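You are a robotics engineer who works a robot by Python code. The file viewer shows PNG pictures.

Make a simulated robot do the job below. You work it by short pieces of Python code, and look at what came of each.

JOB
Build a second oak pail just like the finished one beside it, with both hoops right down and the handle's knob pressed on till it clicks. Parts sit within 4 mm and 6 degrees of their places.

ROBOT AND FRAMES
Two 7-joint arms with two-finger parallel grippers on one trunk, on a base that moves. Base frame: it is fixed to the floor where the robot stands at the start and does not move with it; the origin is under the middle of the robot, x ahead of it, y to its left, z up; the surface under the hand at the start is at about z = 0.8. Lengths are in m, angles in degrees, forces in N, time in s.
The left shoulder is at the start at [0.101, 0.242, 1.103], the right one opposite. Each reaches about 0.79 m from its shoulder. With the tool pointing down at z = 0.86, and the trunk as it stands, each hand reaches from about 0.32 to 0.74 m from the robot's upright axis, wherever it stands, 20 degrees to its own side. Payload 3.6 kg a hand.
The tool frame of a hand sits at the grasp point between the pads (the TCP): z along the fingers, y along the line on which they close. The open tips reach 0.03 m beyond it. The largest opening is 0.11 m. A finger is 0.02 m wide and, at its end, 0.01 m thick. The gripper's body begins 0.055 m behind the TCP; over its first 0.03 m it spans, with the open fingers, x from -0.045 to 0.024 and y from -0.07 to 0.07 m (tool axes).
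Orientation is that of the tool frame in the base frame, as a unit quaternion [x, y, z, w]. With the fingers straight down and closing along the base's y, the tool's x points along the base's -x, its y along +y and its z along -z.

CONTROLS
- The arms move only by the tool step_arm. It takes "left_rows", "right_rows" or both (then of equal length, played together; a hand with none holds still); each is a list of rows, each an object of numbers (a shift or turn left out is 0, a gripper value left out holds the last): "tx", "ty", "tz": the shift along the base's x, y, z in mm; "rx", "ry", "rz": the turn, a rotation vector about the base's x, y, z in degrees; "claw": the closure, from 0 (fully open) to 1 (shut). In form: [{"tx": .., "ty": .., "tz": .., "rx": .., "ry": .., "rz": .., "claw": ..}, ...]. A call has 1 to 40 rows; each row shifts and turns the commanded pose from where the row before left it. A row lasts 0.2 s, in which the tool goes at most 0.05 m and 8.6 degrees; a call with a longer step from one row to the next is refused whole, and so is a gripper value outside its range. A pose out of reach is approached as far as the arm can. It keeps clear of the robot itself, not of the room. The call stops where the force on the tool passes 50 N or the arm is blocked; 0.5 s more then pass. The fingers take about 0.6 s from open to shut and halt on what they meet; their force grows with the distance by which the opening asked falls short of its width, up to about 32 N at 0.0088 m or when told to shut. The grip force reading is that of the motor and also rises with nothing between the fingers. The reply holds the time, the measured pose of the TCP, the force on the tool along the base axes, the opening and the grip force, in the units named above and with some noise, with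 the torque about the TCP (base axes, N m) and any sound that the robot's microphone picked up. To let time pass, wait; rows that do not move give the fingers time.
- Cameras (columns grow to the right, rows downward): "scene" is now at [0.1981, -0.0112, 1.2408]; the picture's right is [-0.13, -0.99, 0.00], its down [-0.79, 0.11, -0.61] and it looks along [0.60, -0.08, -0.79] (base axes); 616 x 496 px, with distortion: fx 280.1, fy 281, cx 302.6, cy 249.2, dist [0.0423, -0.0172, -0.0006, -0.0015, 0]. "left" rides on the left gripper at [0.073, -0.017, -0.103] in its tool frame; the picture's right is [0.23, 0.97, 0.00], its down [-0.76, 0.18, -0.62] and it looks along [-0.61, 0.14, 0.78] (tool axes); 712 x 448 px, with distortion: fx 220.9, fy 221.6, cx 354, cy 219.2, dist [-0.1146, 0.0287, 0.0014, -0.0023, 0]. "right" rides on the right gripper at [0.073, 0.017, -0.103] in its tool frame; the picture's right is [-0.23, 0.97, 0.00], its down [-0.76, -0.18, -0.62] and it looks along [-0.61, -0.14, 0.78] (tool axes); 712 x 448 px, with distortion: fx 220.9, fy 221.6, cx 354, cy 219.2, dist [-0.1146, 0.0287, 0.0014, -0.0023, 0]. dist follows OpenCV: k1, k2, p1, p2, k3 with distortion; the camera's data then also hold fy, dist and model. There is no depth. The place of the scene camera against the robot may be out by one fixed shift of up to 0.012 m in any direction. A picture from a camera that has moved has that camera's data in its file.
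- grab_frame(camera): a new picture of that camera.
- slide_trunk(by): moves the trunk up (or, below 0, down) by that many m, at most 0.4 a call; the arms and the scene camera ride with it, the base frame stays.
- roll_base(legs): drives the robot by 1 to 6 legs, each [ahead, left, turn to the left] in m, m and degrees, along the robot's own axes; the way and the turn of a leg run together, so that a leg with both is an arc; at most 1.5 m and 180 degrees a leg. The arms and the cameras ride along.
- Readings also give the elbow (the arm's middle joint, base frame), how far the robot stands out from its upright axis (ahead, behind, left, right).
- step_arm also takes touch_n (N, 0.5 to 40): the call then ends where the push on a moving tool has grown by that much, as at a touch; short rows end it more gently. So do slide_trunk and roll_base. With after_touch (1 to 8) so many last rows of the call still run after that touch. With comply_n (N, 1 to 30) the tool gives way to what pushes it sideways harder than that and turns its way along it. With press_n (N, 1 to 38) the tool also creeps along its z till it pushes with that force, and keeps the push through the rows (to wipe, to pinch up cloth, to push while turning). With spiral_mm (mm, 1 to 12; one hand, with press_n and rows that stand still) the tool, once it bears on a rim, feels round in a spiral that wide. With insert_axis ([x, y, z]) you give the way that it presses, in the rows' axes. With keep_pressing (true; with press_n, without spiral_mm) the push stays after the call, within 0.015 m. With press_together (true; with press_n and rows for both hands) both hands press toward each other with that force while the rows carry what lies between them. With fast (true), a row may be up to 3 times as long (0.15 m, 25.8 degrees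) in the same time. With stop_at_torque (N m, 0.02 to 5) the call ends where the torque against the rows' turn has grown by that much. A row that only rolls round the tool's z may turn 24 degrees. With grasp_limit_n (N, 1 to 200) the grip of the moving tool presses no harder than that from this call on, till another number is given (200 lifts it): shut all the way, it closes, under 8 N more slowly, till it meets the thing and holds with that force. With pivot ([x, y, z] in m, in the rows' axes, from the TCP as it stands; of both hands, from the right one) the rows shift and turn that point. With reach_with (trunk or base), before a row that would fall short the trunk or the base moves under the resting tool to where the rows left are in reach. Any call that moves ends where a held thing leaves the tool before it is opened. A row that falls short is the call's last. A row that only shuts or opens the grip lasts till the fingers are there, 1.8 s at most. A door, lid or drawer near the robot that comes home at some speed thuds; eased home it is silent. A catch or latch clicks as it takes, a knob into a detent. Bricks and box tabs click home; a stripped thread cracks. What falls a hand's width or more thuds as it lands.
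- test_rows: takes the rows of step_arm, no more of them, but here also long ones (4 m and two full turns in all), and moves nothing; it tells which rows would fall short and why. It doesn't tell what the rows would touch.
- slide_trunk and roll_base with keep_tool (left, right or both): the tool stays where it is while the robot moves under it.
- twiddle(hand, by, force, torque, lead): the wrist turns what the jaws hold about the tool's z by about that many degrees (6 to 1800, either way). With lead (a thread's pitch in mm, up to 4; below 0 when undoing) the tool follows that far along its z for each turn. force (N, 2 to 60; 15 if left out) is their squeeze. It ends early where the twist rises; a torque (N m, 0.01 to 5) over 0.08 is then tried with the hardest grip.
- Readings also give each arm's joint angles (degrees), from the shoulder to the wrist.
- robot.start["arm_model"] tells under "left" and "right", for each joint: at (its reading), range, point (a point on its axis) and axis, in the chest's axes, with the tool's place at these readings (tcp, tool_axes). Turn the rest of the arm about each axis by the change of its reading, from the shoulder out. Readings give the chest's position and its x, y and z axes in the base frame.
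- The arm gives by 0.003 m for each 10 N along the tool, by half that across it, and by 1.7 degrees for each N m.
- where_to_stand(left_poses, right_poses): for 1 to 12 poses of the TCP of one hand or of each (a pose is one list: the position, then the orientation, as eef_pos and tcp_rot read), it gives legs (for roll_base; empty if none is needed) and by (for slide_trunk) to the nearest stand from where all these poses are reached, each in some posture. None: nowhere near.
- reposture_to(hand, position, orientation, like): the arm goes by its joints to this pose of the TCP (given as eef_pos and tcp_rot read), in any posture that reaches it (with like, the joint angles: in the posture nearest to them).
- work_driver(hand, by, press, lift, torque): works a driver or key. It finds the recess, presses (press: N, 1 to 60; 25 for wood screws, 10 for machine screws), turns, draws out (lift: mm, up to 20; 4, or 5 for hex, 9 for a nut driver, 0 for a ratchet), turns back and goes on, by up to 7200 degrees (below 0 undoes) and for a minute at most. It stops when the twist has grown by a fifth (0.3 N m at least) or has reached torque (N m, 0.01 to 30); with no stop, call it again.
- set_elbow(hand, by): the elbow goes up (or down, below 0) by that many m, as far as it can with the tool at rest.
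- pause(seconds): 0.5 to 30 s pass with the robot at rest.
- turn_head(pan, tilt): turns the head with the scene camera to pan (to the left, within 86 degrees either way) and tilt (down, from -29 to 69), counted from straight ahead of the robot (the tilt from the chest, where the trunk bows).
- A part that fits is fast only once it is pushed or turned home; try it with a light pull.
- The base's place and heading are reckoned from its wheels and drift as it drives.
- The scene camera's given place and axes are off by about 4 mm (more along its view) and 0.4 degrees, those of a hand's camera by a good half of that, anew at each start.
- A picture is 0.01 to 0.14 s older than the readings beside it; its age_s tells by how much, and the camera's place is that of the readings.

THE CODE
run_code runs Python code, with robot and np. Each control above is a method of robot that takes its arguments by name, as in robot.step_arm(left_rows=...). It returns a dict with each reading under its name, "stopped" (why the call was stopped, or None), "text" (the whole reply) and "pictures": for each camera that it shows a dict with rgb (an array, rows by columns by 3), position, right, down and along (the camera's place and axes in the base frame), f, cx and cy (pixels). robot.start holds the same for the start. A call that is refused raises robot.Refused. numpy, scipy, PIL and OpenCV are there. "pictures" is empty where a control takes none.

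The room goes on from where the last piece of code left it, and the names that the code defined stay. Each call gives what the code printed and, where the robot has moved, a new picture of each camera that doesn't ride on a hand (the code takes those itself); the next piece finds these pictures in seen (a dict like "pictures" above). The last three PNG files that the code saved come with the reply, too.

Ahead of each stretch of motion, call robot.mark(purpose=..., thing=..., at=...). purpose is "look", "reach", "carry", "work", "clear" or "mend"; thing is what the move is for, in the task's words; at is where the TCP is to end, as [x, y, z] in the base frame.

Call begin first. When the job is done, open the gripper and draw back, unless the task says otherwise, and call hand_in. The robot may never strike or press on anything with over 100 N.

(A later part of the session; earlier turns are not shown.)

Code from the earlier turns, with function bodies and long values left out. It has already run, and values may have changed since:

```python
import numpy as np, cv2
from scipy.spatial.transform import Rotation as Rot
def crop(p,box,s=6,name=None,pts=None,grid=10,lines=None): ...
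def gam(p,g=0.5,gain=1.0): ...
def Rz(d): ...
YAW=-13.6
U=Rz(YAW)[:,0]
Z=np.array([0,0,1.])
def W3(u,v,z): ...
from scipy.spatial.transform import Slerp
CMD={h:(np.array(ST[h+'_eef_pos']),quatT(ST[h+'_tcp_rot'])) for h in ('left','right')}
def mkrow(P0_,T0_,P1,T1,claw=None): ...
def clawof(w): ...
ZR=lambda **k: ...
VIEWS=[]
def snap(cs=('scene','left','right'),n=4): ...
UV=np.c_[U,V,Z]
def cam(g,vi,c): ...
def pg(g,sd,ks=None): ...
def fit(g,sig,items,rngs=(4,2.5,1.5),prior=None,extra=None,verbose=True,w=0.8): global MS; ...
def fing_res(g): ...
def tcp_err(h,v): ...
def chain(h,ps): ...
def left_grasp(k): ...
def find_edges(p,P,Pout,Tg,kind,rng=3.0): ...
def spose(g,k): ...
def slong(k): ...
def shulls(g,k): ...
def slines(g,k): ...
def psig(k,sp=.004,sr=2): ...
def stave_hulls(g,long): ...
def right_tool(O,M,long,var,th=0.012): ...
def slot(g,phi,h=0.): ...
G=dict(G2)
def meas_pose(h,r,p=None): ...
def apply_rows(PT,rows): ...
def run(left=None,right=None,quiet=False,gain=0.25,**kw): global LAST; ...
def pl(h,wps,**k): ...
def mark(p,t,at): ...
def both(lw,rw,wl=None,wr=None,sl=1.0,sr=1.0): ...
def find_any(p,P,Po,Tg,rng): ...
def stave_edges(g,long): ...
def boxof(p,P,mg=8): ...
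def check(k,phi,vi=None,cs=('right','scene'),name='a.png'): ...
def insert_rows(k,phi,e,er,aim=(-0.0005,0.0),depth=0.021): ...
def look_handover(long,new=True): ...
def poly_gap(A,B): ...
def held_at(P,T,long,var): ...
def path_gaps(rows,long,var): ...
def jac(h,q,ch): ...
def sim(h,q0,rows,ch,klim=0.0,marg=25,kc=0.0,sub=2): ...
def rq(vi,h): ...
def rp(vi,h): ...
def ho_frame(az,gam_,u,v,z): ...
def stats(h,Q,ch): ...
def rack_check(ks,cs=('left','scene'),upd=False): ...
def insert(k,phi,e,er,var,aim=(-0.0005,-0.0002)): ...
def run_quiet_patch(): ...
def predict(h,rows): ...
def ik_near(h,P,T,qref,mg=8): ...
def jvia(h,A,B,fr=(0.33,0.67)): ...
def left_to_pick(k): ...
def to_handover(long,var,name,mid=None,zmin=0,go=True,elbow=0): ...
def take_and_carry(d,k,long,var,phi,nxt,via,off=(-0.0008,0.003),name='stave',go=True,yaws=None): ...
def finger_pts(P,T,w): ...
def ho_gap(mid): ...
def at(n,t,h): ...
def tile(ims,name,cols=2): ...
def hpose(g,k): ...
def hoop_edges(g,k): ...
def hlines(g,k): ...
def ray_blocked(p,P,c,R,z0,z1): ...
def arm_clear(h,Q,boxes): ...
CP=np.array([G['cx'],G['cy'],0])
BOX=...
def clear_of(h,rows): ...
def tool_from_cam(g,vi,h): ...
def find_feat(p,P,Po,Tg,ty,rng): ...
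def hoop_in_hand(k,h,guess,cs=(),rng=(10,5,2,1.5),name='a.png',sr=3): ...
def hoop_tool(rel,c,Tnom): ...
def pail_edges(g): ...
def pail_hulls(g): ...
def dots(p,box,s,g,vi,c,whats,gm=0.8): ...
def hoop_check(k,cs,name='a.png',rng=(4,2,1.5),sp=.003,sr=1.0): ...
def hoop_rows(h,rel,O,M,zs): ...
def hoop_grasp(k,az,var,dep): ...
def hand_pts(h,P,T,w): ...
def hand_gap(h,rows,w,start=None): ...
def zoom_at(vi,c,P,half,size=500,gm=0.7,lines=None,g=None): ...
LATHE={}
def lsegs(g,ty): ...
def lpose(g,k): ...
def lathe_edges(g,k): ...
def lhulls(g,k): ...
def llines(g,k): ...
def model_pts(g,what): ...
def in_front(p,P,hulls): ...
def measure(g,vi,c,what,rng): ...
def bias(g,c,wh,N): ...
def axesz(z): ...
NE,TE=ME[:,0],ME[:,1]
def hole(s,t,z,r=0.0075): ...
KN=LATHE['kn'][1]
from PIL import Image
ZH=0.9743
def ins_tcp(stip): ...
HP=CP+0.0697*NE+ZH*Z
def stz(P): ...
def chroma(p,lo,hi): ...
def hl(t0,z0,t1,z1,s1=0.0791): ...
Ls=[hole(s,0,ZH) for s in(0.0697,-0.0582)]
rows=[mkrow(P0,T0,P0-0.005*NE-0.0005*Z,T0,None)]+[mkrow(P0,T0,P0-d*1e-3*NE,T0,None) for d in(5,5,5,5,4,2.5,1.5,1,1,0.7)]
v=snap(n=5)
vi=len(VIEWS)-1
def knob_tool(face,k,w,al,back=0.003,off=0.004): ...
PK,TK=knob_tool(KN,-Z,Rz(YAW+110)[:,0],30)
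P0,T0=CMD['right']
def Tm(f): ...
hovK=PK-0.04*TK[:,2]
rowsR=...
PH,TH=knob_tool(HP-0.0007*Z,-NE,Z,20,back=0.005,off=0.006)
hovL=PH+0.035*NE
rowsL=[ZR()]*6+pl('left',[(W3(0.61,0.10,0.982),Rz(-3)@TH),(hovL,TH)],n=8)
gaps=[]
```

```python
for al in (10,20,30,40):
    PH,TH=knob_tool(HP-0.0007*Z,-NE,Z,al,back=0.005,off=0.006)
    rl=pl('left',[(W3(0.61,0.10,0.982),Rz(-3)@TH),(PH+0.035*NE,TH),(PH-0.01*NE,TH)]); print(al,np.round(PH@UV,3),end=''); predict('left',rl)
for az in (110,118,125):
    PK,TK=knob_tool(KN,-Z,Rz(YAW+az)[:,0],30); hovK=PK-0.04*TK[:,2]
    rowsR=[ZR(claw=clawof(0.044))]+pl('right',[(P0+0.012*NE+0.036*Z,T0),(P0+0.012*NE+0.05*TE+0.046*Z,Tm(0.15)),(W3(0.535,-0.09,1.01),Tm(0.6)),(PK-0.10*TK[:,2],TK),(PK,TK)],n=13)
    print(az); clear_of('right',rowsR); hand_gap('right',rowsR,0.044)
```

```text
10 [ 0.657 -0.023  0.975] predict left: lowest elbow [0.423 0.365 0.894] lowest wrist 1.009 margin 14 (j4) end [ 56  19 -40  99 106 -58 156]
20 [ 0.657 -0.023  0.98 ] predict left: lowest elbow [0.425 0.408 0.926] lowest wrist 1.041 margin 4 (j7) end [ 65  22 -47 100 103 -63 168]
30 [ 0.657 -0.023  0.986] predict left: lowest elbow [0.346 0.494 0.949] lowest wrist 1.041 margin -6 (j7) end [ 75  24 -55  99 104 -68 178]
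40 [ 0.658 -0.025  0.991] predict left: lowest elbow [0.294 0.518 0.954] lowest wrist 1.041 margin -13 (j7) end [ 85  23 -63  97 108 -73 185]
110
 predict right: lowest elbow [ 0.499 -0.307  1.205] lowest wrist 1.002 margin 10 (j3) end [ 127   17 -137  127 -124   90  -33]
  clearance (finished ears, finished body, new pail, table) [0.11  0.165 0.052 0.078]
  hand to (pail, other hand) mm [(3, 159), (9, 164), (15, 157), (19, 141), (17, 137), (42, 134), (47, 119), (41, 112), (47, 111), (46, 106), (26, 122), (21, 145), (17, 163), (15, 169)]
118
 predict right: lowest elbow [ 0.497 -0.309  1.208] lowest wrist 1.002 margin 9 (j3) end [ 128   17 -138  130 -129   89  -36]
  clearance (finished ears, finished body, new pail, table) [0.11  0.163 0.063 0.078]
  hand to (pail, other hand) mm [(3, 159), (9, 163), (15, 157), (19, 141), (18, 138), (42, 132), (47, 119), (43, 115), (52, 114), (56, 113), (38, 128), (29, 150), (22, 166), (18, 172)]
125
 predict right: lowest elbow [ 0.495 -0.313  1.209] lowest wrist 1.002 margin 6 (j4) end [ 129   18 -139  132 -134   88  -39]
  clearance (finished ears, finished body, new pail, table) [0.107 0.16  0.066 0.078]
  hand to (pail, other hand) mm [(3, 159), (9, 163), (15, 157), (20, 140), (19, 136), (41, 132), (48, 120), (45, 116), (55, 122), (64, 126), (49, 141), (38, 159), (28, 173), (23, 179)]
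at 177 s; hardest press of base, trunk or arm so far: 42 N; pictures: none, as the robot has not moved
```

```python
WK=Rz(YAW+114)[:,0]
PK,TK=knob_tool(KN,-Z,WK,30); hovK=PK-0.04*TK[:,2]
PH,TH=knob_tool(HP-0.0007*Z,-NE,Z,15,back=0.005,off=0.007); hovL=PH+0.035*NE
rowsR=[ZR(claw=clawof(0.044))]+pl('right',[(P0+0.012*NE+0.036*Z,T0),(P0+0.012*NE+0.05*TE+0.046*Z,Tm(0.15)),(W3(0.535,-0.09,1.01),Tm(0.6)),(PK-0.10*TK[:,2],TK),(hovK,TK)],n=13)
rowsL=[ZR()]*5+pl('left',[(W3(0.61,0.10,0.98),Rz(-3)@TH),(hovL,TH)],n=8)
clear_of('left',rowsL)
mark('clear','handle',P0); r=run(right=rowsR[:1],gain=0)
mark('reach','knob',PK); r=run(left=rowsL,right=rowsR[1:])
v=snap(n=6); vi=len(VIEWS)-1
LATHE['han']=('H',HP-0.0007*Z+G['Hl']*NE,axesz(-NE))
tile([zoom_at(vi,'right',KN+0.01*Z,0.035,600,gm=0.6,lines=llines(G,'kn')),zoom_at(vi,'left',HP,0.05,600,lines=llines(G,'han'))],'a.png',2)
Image.fromarray(v['left']['rgb'].astype(np.uint8)).save('b.png'); Image.fromarray(v['right']['rgb'].astype(np.uint8)).save('c.png')
```

```text
predict left: lowest elbow [0.428 0.382 0.909] lowest wrist 1.029 margin 11 (j7) end [ 57  27 -39 104 109 -63 161]
  clearance (finished ears, finished body, new pail, table) [0.423 0.446 0.131 0.033]
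t 177.3 rows 1 stopped: None
 right uvz [ 0.663  -0.0444  0.9932] err [ 2.3  0.3 -0.1] [-0.22 -0.05 -0.27] F [0.9 1.1 0.1] Tq [-0.01  0.02  0.  ] w 0.0435 gf 0.0 q [ 129   13 -112   81  -91   95  -67]
   right_mean force : [-0.34, 0.03, -0.1]
t 180.9 rows 13 stopped: None
 left uvz [0.6527 0.0142 0.9779] err [ 0.8  2.3 -0.8] [ 0.1   0.02 -0.24] F [-0.3 -0.1 -0.1] Tq [ 0.01 -0.03  0.01] w 0.0455 gf 0.0 q [ 57  27 -39 104 110 -64 160]
 right uvz [ 0.5162 -0.1706  0.8716] err [2.4 1.7 1.3] [ 0.1  -0.02 -0.06] F [ 0.  -0.5  0.2] Tq [-0.    0.01  0.  ] w 0.0435 gf 0.0 q [ 132   16 -133  130 -121   92  -37]
at 181 s; hardest press of base, trunk or arm so far: 42 N; pictures: scene, a.png, b.png, c.png
```

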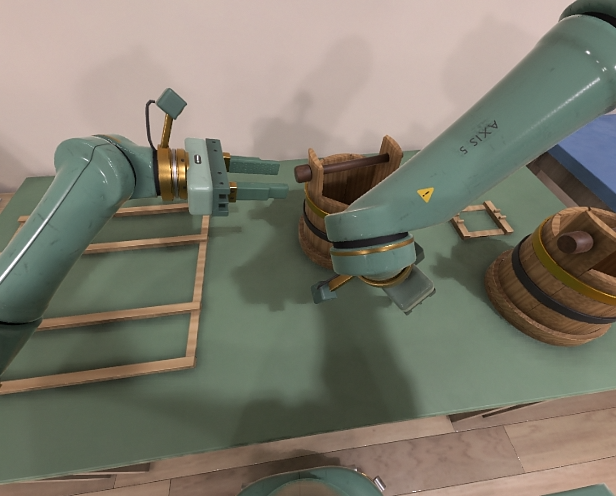

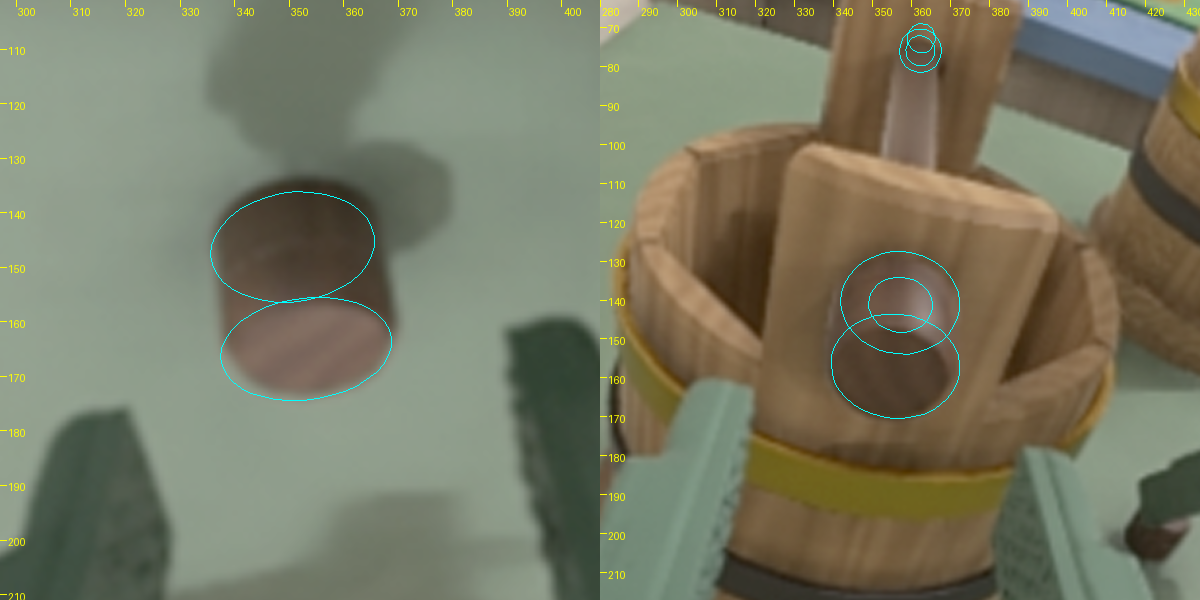

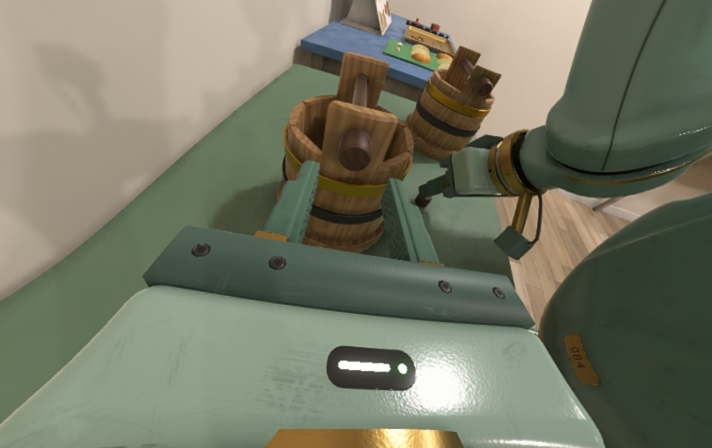

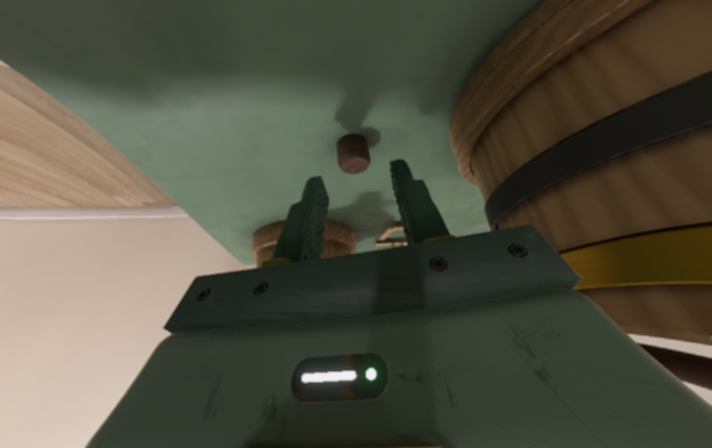

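```python
sg={**psig(f'v{vi}left',.0015,.15),**psig(f'v{vi}right',.0015,.15)}
g1,sd=fit(G,sg,[(vi,'left','pail'),(vi,'right','pail')],(4,2,1.5),w=0.6); pg(g1,sd)
sg={**psig(f'v{vi}right',.0015,.15),'kn0':.001,'kn1':.001,'Nl':.0015,'Nr':.0003}
g2,sd=fit(G,sg,[(vi,'right','kn')],(4,2,1.5),w=0.6); pg(g2,sd)
Pt,Tt=tool_from_cam(g2,vi,'right'); O,M=lpose(g2,'kn')
print('knob face in tool',np.round((O-Pt)@Tt*1000,1),'planned',np.round((KN-hovK)@TK*1000,1),'tool z',Pt[2],'cmd',CMD['right'][0]@UV, Pt@UV)
p=cam(g2,vi,'right'); q=cam(g1,vi,'left')
Ls=llines(G,'han')+[hole(s,0,ZH) for s in(-0.0582,)]
tile([dots(p,(325,125,380,180),11,g2,vi,'right',('kn',),0.6),crop(gam(q,0.7),(300,60,420,180),5,lines=Ls)],'a.png',2)
Pl_,Tl_=tool_from_cam(g1,vi,'left'); print('left true - hov (s,t,z)',np.round(np.array([NE,TE,Z])@(Pl_-hovL)*1000,1), np.round(np.degrees(Rot.from_matrix(Tl_@TH.T).as_rotvec()),2))
zoom_at(vi,'scene',CP+ZH*Z,0.09,1100,lines=llines(G,'han')).save('b.png')
```

```text
cost 5.6 {(50, 'left'): (31, 0.41), (50, 'right'): (15, 0.2)}
v50left0 0.5±0.7; v50left1 -0.1±0.9; v50left2 -0.8±0.7; v50left3 0.3±2.3; v50left4 0.3±2.4; v50left5 0.3±2.5; v50right0 -0.8±0.7; v50right1 -1.5±1.0; v50right2 1.1±0.9; v50right3 -0.8±2.5; v50right4 -0.1±2.5; v50right5 -1.0±2.5
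cost 5.7 {(50, 'right'): (48, 0.36)}
v50right0 -0.4±0.9; v50right1 -1.1±1.2; v50right2 1.0±1.1; v50right3 -0.7±2.5; v50right4 0.2±2.6; v50right5 -0.2±2.6; kn0 0.1±0.9; kn1 0.5±0.9; Nl 19.7±0.4; Nr 12.5±0.2
knob face in tool [ 9.5 -2.3 75.8] planned [ 8.   0.  74.6] tool z 0.8721514193920391 cmd [ 0.5145 -0.1719  0.8706] [ 0.5164 -0.1716  0.8722]
left true - hov (s,t,z) [ 1.9 -1.7 -1.4] [ 0.1  -0.04 -0.19]
at 181 s; hardest press of base, trunk or arm so far: 42 N; pictures: a.png, b.png
```

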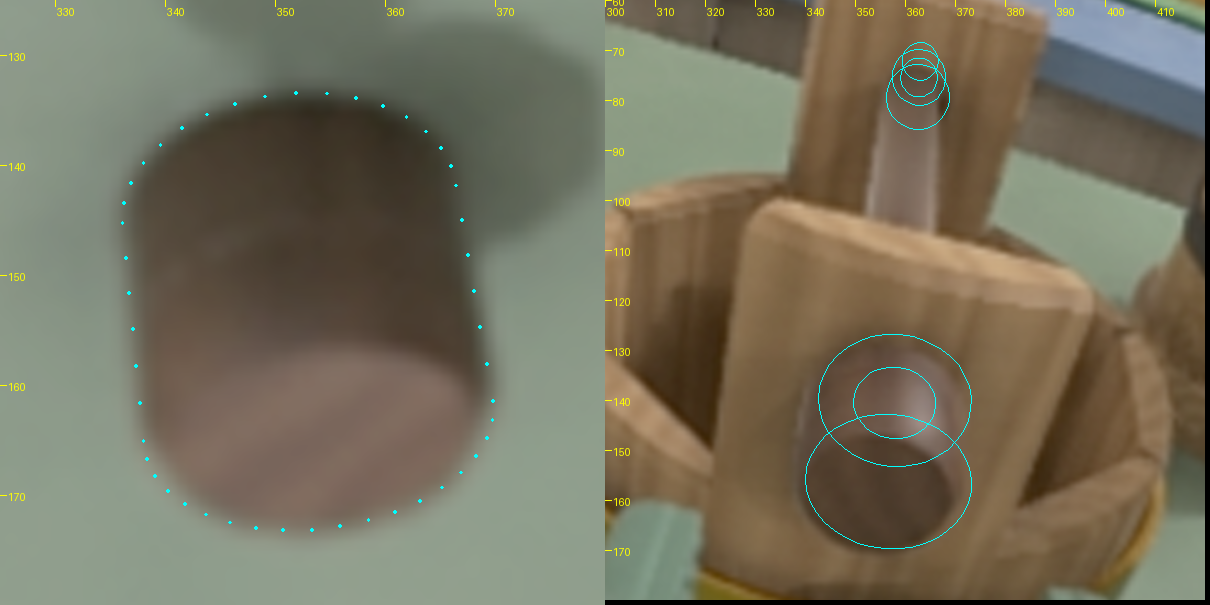

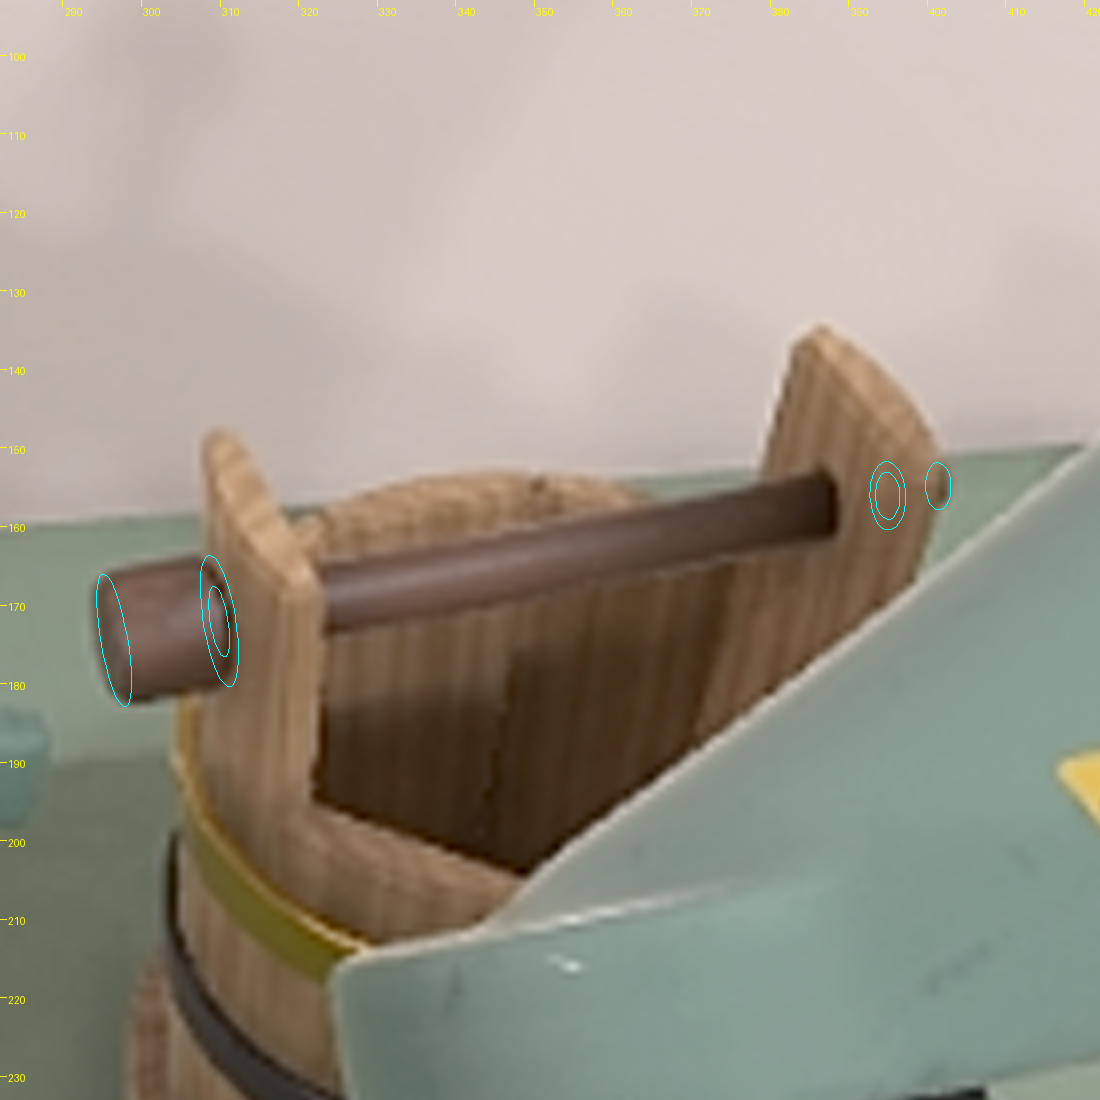

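```python
G['Nl']=0.0197
P0,T0=CMD['right']; P1=P0+T0@np.array([0.0015,-0.003,0.041])
Pl0,Tl0=CMD['left']; Pl1=Pl0-0.0365*NE+0.0004*Z-0.0003*TE
mark('reach','knob',P1)
r=run(left=pl('left',[(Pl1,Tl0)],n=4)+[ZR(claw=1.0)],right=pl('right',[(P1,T0)],n=4)+[ZR(claw=1.0)],grasp_limit_n=200)
v=snap(n=6); vi=len(VIEWS)-1
tile([zoom_at(vi,'right',KN+0.01*Z,0.035,600,gm=0.6,lines=llines(G,'kn')),zoom_at(vi,'left',HP,0.05,600,lines=llines(G,'han'))],'a.png',2)
```

```text
t 183.2 rows 5 stopped: None
 left uvz [ 0.6569 -0.0229  0.979 ] err [-1.   0.6  0.1] [ 0.2   0.09 -0.08] F [-0.1 -0.  -0.4] Tq [ 0.01  0.01 -0.02] w 0.0243 gf 32.2 q [ 59  22 -42 101 105 -62 162]
 right uvz [ 0.5201 -0.1912  0.836 ] err [ 0.5 -0.5  1.6] [ 0.01  0.13 -0.09] F [0.1 0.4 0.4] Tq [-0.01 -0.01 -0.02] w 0.0248 gf 31.9 q [ 128   17 -138  129 -126   89  -34]
at 183 s; hardest press of base, trunk or arm so far: 42 N; pictures: scene, a.png
```

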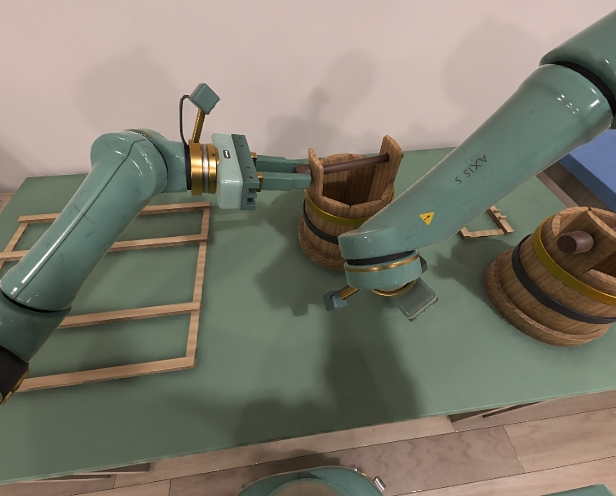

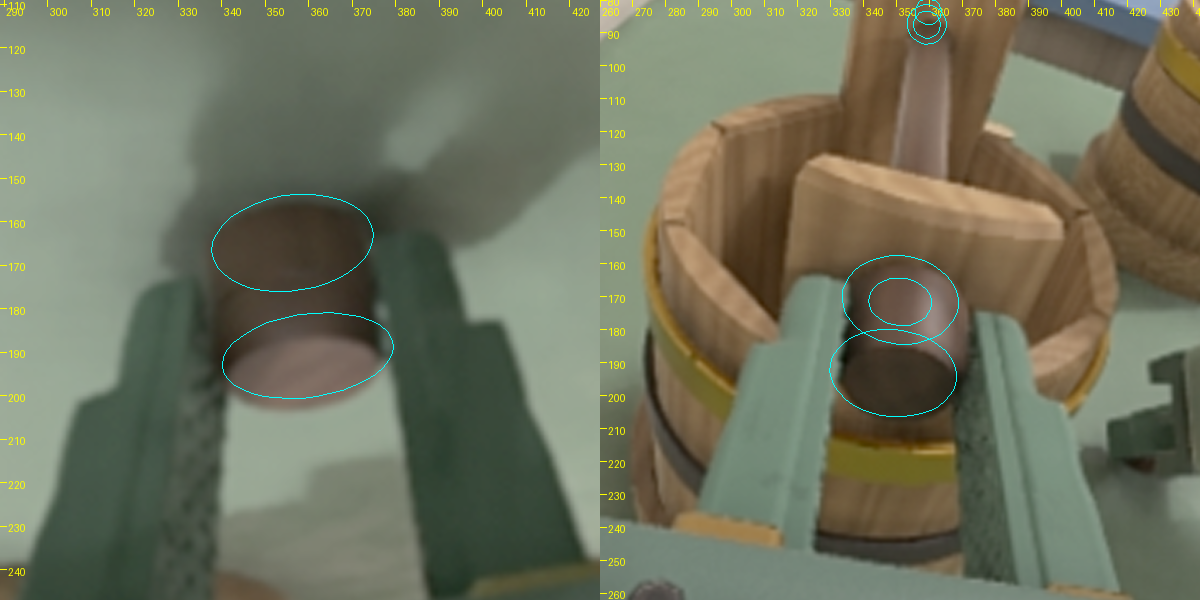

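```python
sg={'kn0':.002,'kn1':.002,'kn2':.0012}
g2,sd=fit(G,sg,[(vi,'right','kn')],(4,2,1.5),w=0.6); pg(g2,sd)
Pt,Tt=tool_from_cam(g2,vi,'right'); O,M=lpose(g2,'kn'); KIN=((O-Pt)@Tt,-M[:,2]@Tt); print('knob in hand',np.round(KIN[0]*1000,1),KIN[1])
_,TP=knob_tool(CP,NE,Z,30)
ZA=ZH-0.0007
def kn_tcp(s,t=-0.001,z=ZA): return CP+s*NE+t*TE+z*Z-TP@KIN[0]
PP=kn_tcp(-0.097); print(PP@UV)
P0,T0=CMD['right']
def Tm(f): return Slerp([0,1],Rot.from_matrix([T0,TP]))(f).as_matrix()
rowsR=pl('right',[(P0+0.05*Z-0.003*U,Tm(0.02)),(W3(0.53,-0.225,0.98),Tm(0.3)),(W3(0.60,-0.27,1.01),Tm(0.62)),(PP-0.018*NE+0.004*Z,Tm(0.96)),(PP,TP)])
print(len(rowsR)); clear_of('right',rowsR); hand_gap('right',rowsR,0.025)
out=[]
for i in range(1,len(rowsR)+1):
    A=hand_pts('right',*apply_rows(CMD['right'],rowsR[:i]),0.025)@UV
    out.append(round(1000*min(np.linalg.norm(A-np.clip(A,lo,hi),axis=1).min() for lo,hi in BOX[:2])))
print('hand to finished pail',out,BOX[:2])
print(robot.test_rows(right_rows=rowsR)['text'][:400])
```

```text
cost 8.1 {(51, 'right'): (31, 0.54)}
kn0 -1.4±0.2; kn1 1.2±0.7; kn2 2.2±0.5
knob in hand [ 9.4  0.7 31.9] [0.4983 0.0022 0.8669]
[ 0.6932 -0.2555  0.9814]
14
 predict right: lowest elbow [ 0.435 -0.451  1.129] lowest wrist 1.000 margin 9 (j3) end [ 114   49 -114   65  -45   97 -128]
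  clearance (finished ears, finished body, new pail, table) [0.057 0.1   0.06  0.076]
  hand to (pail, other hand) mm [(20, 104), (22, 98), (36, 100), (63, 114), (69, 135), (69, 159), (68, 179), (67, 186), (51, 185), (39, 184), (43, 188), (46, 190), (40, 185), (27, 172)]
hand to finished pail [113, 114, 107, 87, 72, 59, 51, 49, 44, 52, 75, 83, 79, 80] [([0.45, -0.54, 0], [0.54, -0.335, 1.0]), ([0.415, -0.515, 0], [0.572, -0.36, 0.95])]
every row is in reach
at 183 s; hardest press of base, trunk or arm so far: 42 N; pictures: scene
```

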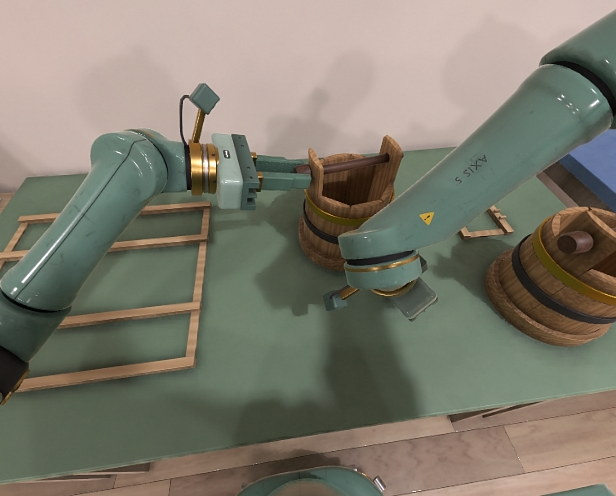

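```python
KIN=(np.array([0.0082,0.0007,0.0343]),np.array([0.5,0,np.sqrt(.75)]))
PP=kn_tcp(-0.094)
rowsR=pl('right',[(P0+0.05*Z-0.003*U,Tm(0.02)),(W3(0.532,-0.222,0.98),Tm(0.3)),(W3(0.605,-0.268,1.01),Tm(0.62)),(PP-0.018*NE+0.004*Z,Tm(0.96)),(PP,TP)],n=15)
mark('carry','knob',PP); r=run(right=rowsR)
v=snap(n=8); vi=len(VIEWS)-1
Pr,Tr=CMD['right']; LATHE['kn']=('N',Pr+Tr@KIN[0],axesz(-Tr@KIN[1]))
Ls=llines(G,'kn')+llines(G,'han'); PT=CP+ZH*Z-0.09*NE
tile([zoom_at(vi,'right',PT,0.035,600,gm=0.6),zoom_at(vi,'scene',PT,0.035,600),zoom_at(vi,'right',PT,0.035,600,gm=0.6,lines=Ls),zoom_at(vi,'scene',PT,0.035,600,lines=Ls)],'a.png',2)
Image.fromarray(v['left']['rgb'].astype(np.uint8)).save('b.png'); Image.fromarray(v['right']['rgb'].astype(np.uint8)).save('c.png')
```

```text
t 186.8 rows 15 stopped: None
 right uvz [ 0.6931 -0.2532  0.9847] err [0.1 0.8 1. ] [-0.18  0.09 -0.05] F [ 0.8  0.2 -0.6] Tq [-0.01  0.01  0.02] w 0.0248 gf 31.5 q [ 111   50 -109   65  -49   98 -125]
at 187 s; hardest press of base, trunk or arm so far: 42 N; pictures: scene, a.png, b.png, c.png
```

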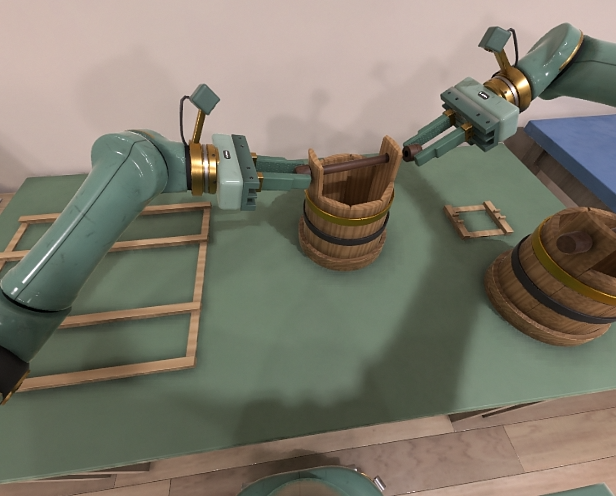

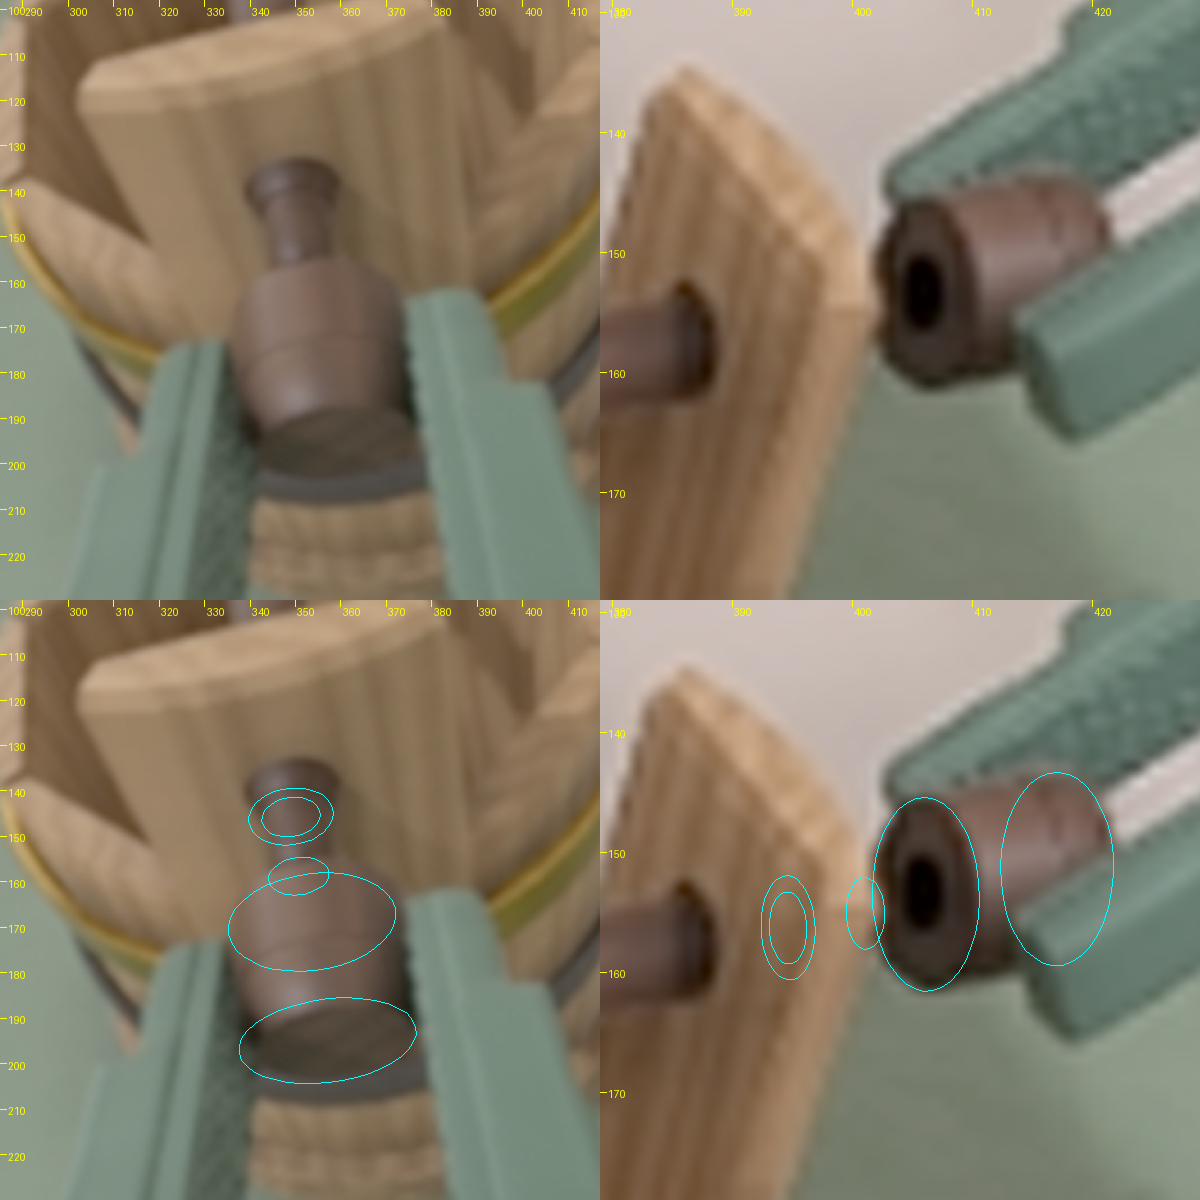

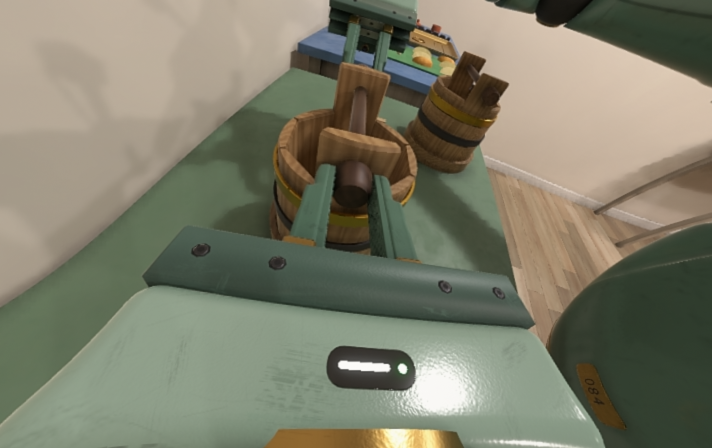

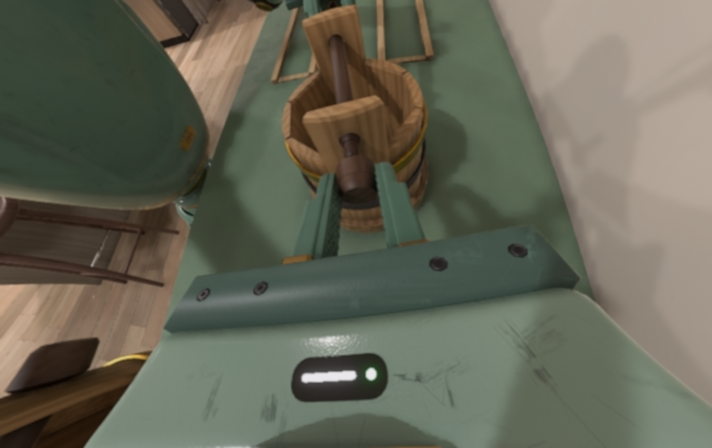

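```python
P0,T0=CMD['right']; PKS=P0.copy(); PLS=CMD['left'][0].copy()
mark('work','knob',P0+0.02*NE)
rows=[mkrow(P0,T0,P0+0.003*NE+0.0005*TE-0.0002*Z,T0,None)]+[mkrow(P0,T0,P0+d*1e-3*NE,T0,None) for d in(3,2.5,2,2,2,2,1.5,1.5,1)]
r=run(right=rows,touch_n=5,gain=0)
print(r['text'][:1500])
def look_kn():
    global v,vi
    v=snap(n=6); vi=len(VIEWS)-1
    tile([zoom_at(vi,'right',PT,0.035,500,gm=0.6),zoom_at(vi,'scene',PT,0.035,500),zoom_at(vi,'left',HP,0.04,500,lines=llines(G,'han')[:2])],'a.png',3)
look_kn()
```

```text
t 189.2 rows 10 stopped: None
 right uvz [ 0.6895 -0.2342  0.9837] err [ 0.1 -0.6  0. ] [-0.28 -0.05 -0.04] F [ 1.4 -2.3 -0.1] Tq [ 0.   -0.02  0.01] w 0.0248 gf 32.3 q [ 111   50 -108   69  -48   93 -122]
t: 189.2
left_eef_pos: [0.6349, -0.1765, 0.9785]
left_tcp_rot: [-0.537, 0.585, -0.41, -0.448]
left_ft_force: [1.1, 2.0, 0.8]
left_torque: [0.04, -0.02, 0.06]
left_grip_width: 0.0243
left_gripper_force: 32.4
left_joint angles: [59.2, 22.0, -41.9, 100.6, 104.7, -61.6, 162.2]
left_elbow: [0.5165, 0.2329, 0.9106]
right_eef_pos: [0.6156, -0.3898, 0.9842]
right_tcp_rot: [0.639, 0.586, 0.366, -0.337]
right_ft_force: [0.8, -2.6, -0.1]
right_torque: [0.0, -0.02, 0.01]
right_grip_width: 0.0248
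right_gripper_force: 32.3
right_joint angles: [111.2, 49.8, -108.0, 69.3, -47.8, 92.9, -121.5]
right_elbow: [0.3147, -0.5427, 1.1226]
right joints allow a turn about the tool's z of: [310.0, -50.0]
trunk travel left (down, up): [-0.218, 0.545]
robot x, y, heading: [0.1075, -0.0155, -13.8]
stands out: [0.662, 0.309, 0.414, 0.532]
chest position: [0.1929, -0.0364, 1.1052]
chest axes: [[0.9439, -0.236, -0.231], [0.2425, 0.9701, 0.0001], [0.2241, -0.0561, 0.9729]]
head pan, tilt: [-7.8, 52.6]
hardest press of base, trunk or arm so far: 42 N
stops so far: 1
at 189 s; hardest press of base, trunk or arm so far: 42 N; pictures: scene, a.png
```

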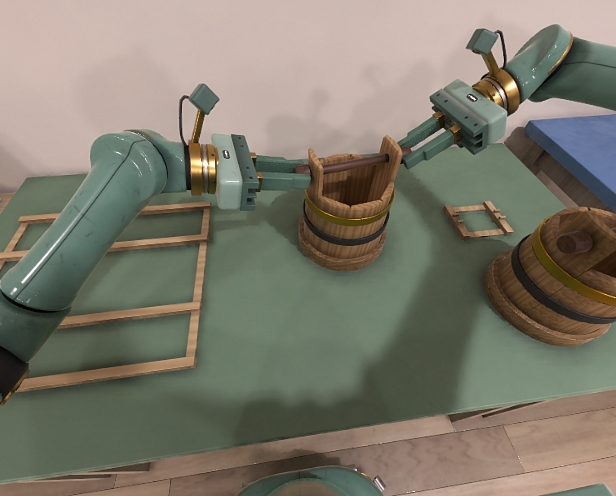

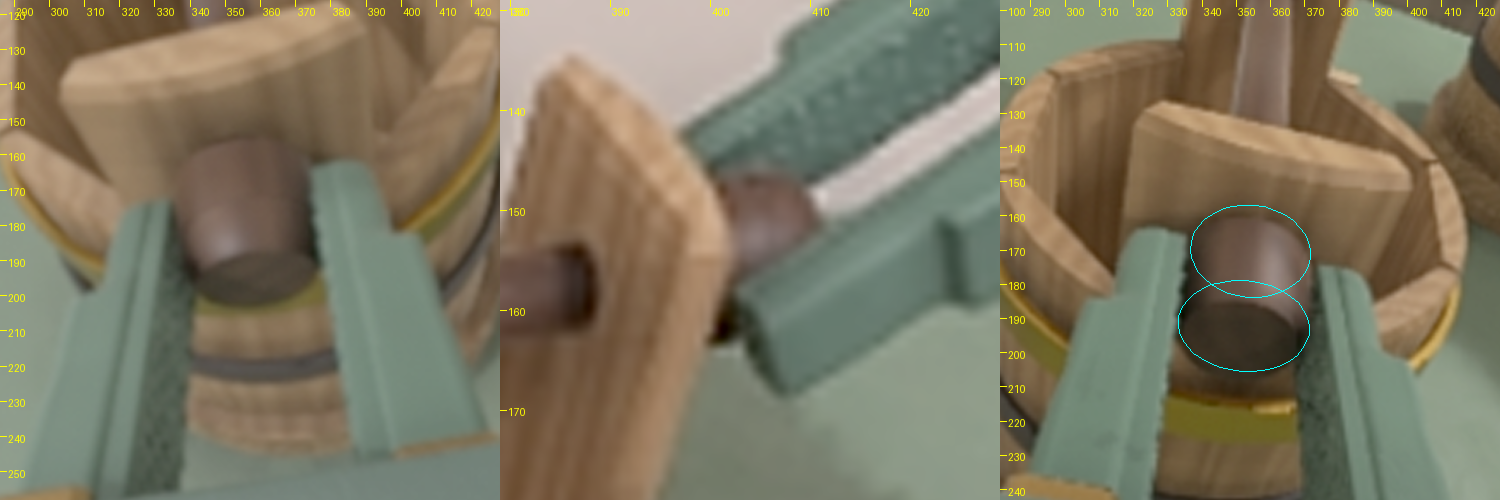

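```python
def squeeze(ds,**k):
    I=np.eye(3); o=np.zeros(3)
    return run(left=[mkrow(o,I,-d*1e-3*NE,I,None) for d in ds],right=[mkrow(o,I,d*1e-3*NE,I,None) for d in ds],gain=0,**k)
mark('work','knob',CMD['right'][0]+0.002*NE)
r=squeeze([1,1,1,1,1,1],touch_n=30)
print([l for l in r['text'].split('\n') if 'sound' in l or 'click' in l or 'micro' in l]); look_kn()
```

```text
t 190.5 rows 6 stopped: None
 left uvz [ 0.6586 -0.0219  0.9786] err [ 0.1  7.4 -0.4] [0.19 0.02 0.01] F [-1.7 16.9  0.7] Tq [-0.01  0.02 -0.09] w 0.0243 gf 31.7 q [ 59  22 -42 100 105 -62 162]
 right uvz [ 0.6905 -0.2341  0.984 ] err [ 2.  -6.4  0.2] [-0.37 -0.04 -0.29] F [  1.  -15.8   1.1] Tq [-0.09  0.01  0.08] w 0.0248 gf 31.8 q [ 111   50 -108   70  -48   93 -121]
   heard : snap
[]
at 191 s; hardest press of base, trunk or arm so far: 42 N; pictures: scene, a.png
```

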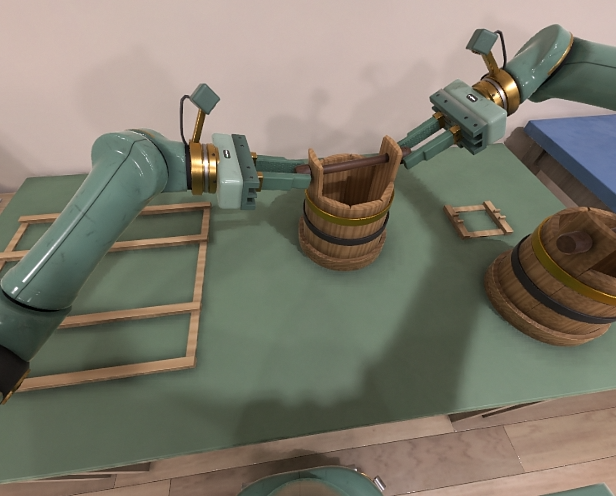

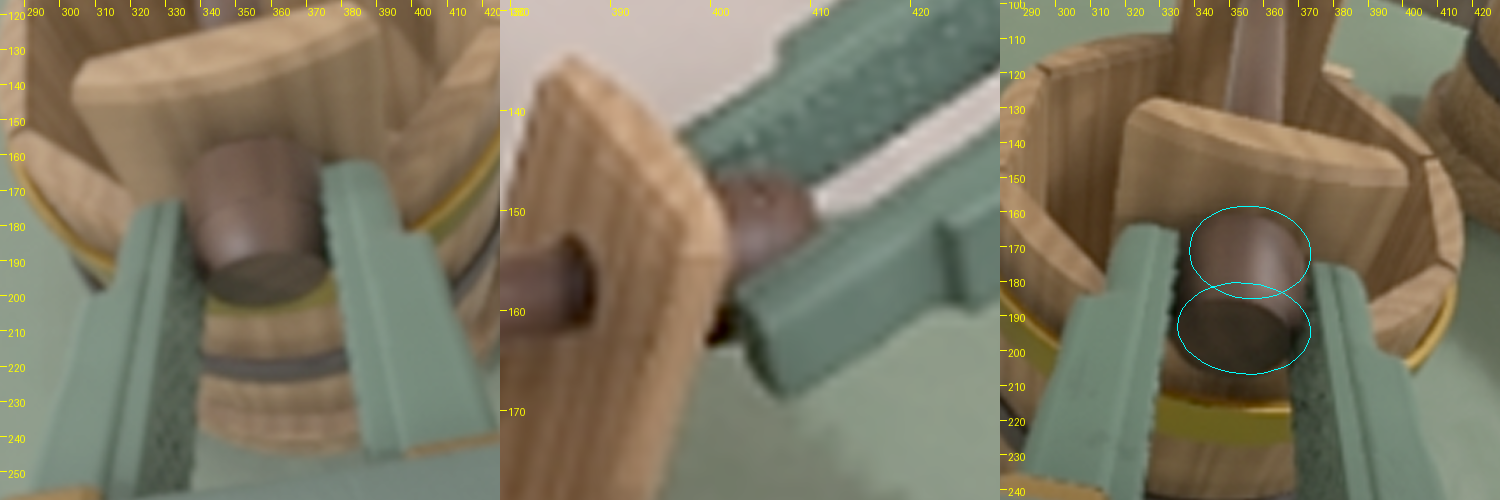

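```python
mark('work','knob',CMD['right'][0]-0.009*NE)
r=squeeze([-3,-3,-2,-1,0,0,0]); look_kn()
```

```text
t 192.0 rows 7 stopped: None
 left uvz [ 0.6568 -0.0221  0.9784] err [-0.4 -1.6 -0.5] [0.24 0.11 0.07] F [ 1.8 -3.8 -0.5] Tq [0.08 0.02 0.09] w 0.0243 gf 31.9 q [ 59  22 -42 101 105 -61 162]
 right uvz [ 0.69   -0.2338  0.9844] err [0.2 2.7 0.7] [-0.19  0.02  0.04] F [-0.3  5.1  1.7] Tq [-0.02  0.01 -0.04] w 0.0248 gf 31.9 q [ 111   50 -108   69  -48   93 -121]
   left_mean force : [-0.1, -4.75, 0.01]
   right_mean force : [0.29, 4.55, 1.36]
at 192 s; hardest press of base, trunk or arm so far: 42 N; pictures: scene, a.png
```

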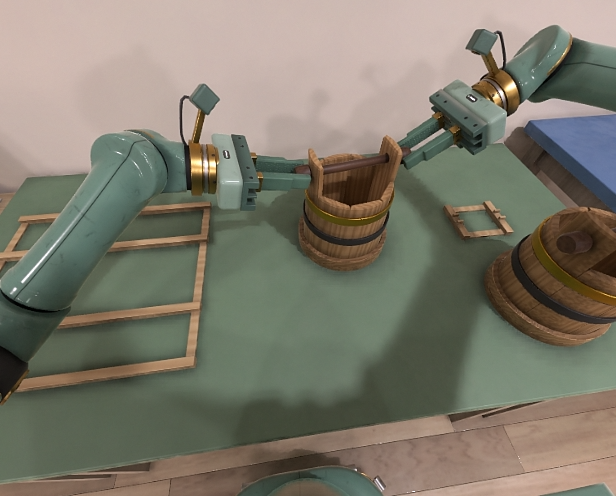

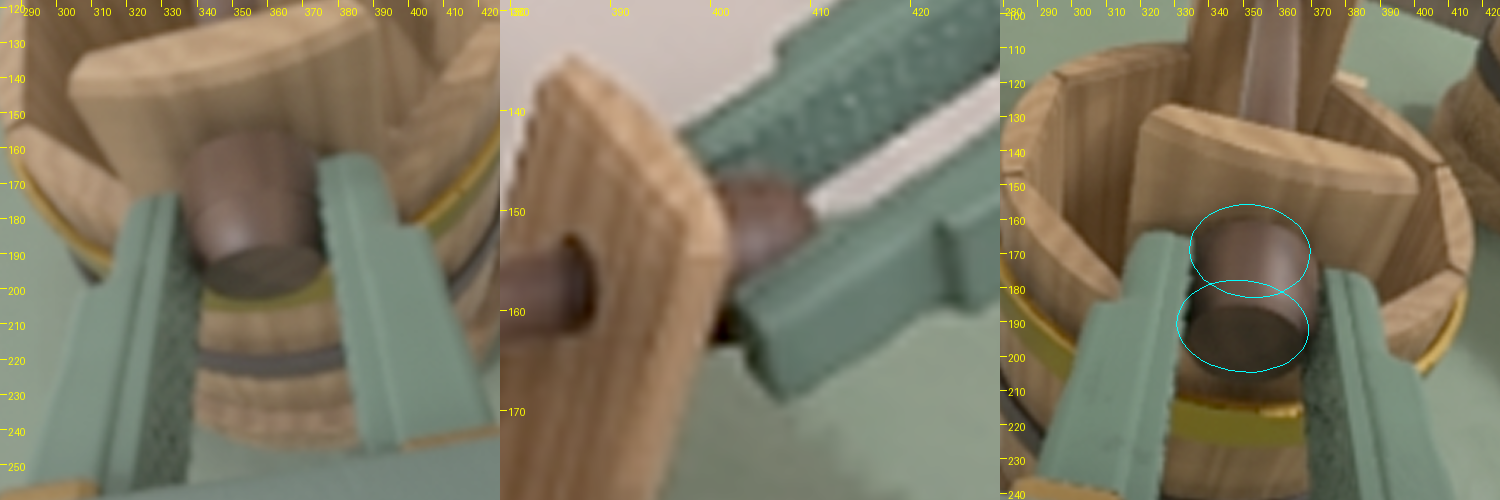

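```python
I=np.eye(3); o=np.zeros(3)
Pl0,Tl0=CMD['left']; P0,T0=CMD['right']
a=[mkrow(o,I,-0.002*NE,I,None),ZR(claw=clawof(0.06))]; b=[mkrow(o,I,0.002*NE,I,None),ZR(claw=clawof(0.06))]
rowsL=a+pl('left',[(Pl0+0.10*NE+0.02*Z,Tl0)],start=(Pl0-0.002*NE,Tl0),n=6)
rowsR=b+pl('right',[(P0-0.085*NE+0.035*Z+0.005*TE,T0)],start=(P0+0.002*NE,T0),n=6)
c1=clear_of('left',rowsL); c2_=clear_of('right',rowsR); tx=robot.test_rows(left_rows=rowsL,right_rows=rowsR)['text']; print(tx[:200])
if tx.startswith('every row') and min(c1,c2_)>0.025:
    mark('clear','pail',P0-0.085*NE+0.035*Z+0.005*TE); r=run(left=rowsL,right=rowsR)
    v=snap(n=8); vi=len(VIEWS)-1
    tile([zoom_at(vi,c,CP+0.9*Z,0.12,600) for c in('left','scene','right')],'a.png',3)
```

```text
predict left: lowest elbow [0.446 0.348 0.91 ] lowest wrist 1.029 margin 10 (j7) end [ 57  38 -36 108 120 -64 158]
  clearance (finished ears, finished body, new pail, table) [0.388 0.41  0.093 0.033]
 predict right: lowest elbow [ 0.433 -0.454  1.121] lowest wrist 1.080 margin 34 (j7) end [ 115   49 -111   51  -56  117 -138]
  clearance (finished ears, finished body, new pail, table) [0.051 0.097 0.089 0.185]
every row is in reach
t 194.2 rows 8 stopped: None
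 left uvz [0.6415 0.0792 0.9977] err [-0.5  0.8 -1.2] [0.21 0.16 0.1 ] F [ 0.4 -0.   0.1] Tq [-0.01  0.03  0.03] w 0.0595 gf 0.0 q [ 55  37 -34 108 120 -67 159]
 right uvz [ 0.6982 -0.3222  1.0195] err [ 0.4 -0.8  0.7] [-0.2   0.07  0.04] F [ 1.2 -2.  -0.4] Tq [-0.    0.01  0.02] w 0.0596 gf 0.0 q [ 114   49 -110   50  -58  118 -139]
at 194 s; hardest press of base, trunk or arm so far: 42 N; pictures: scene, a.png
```

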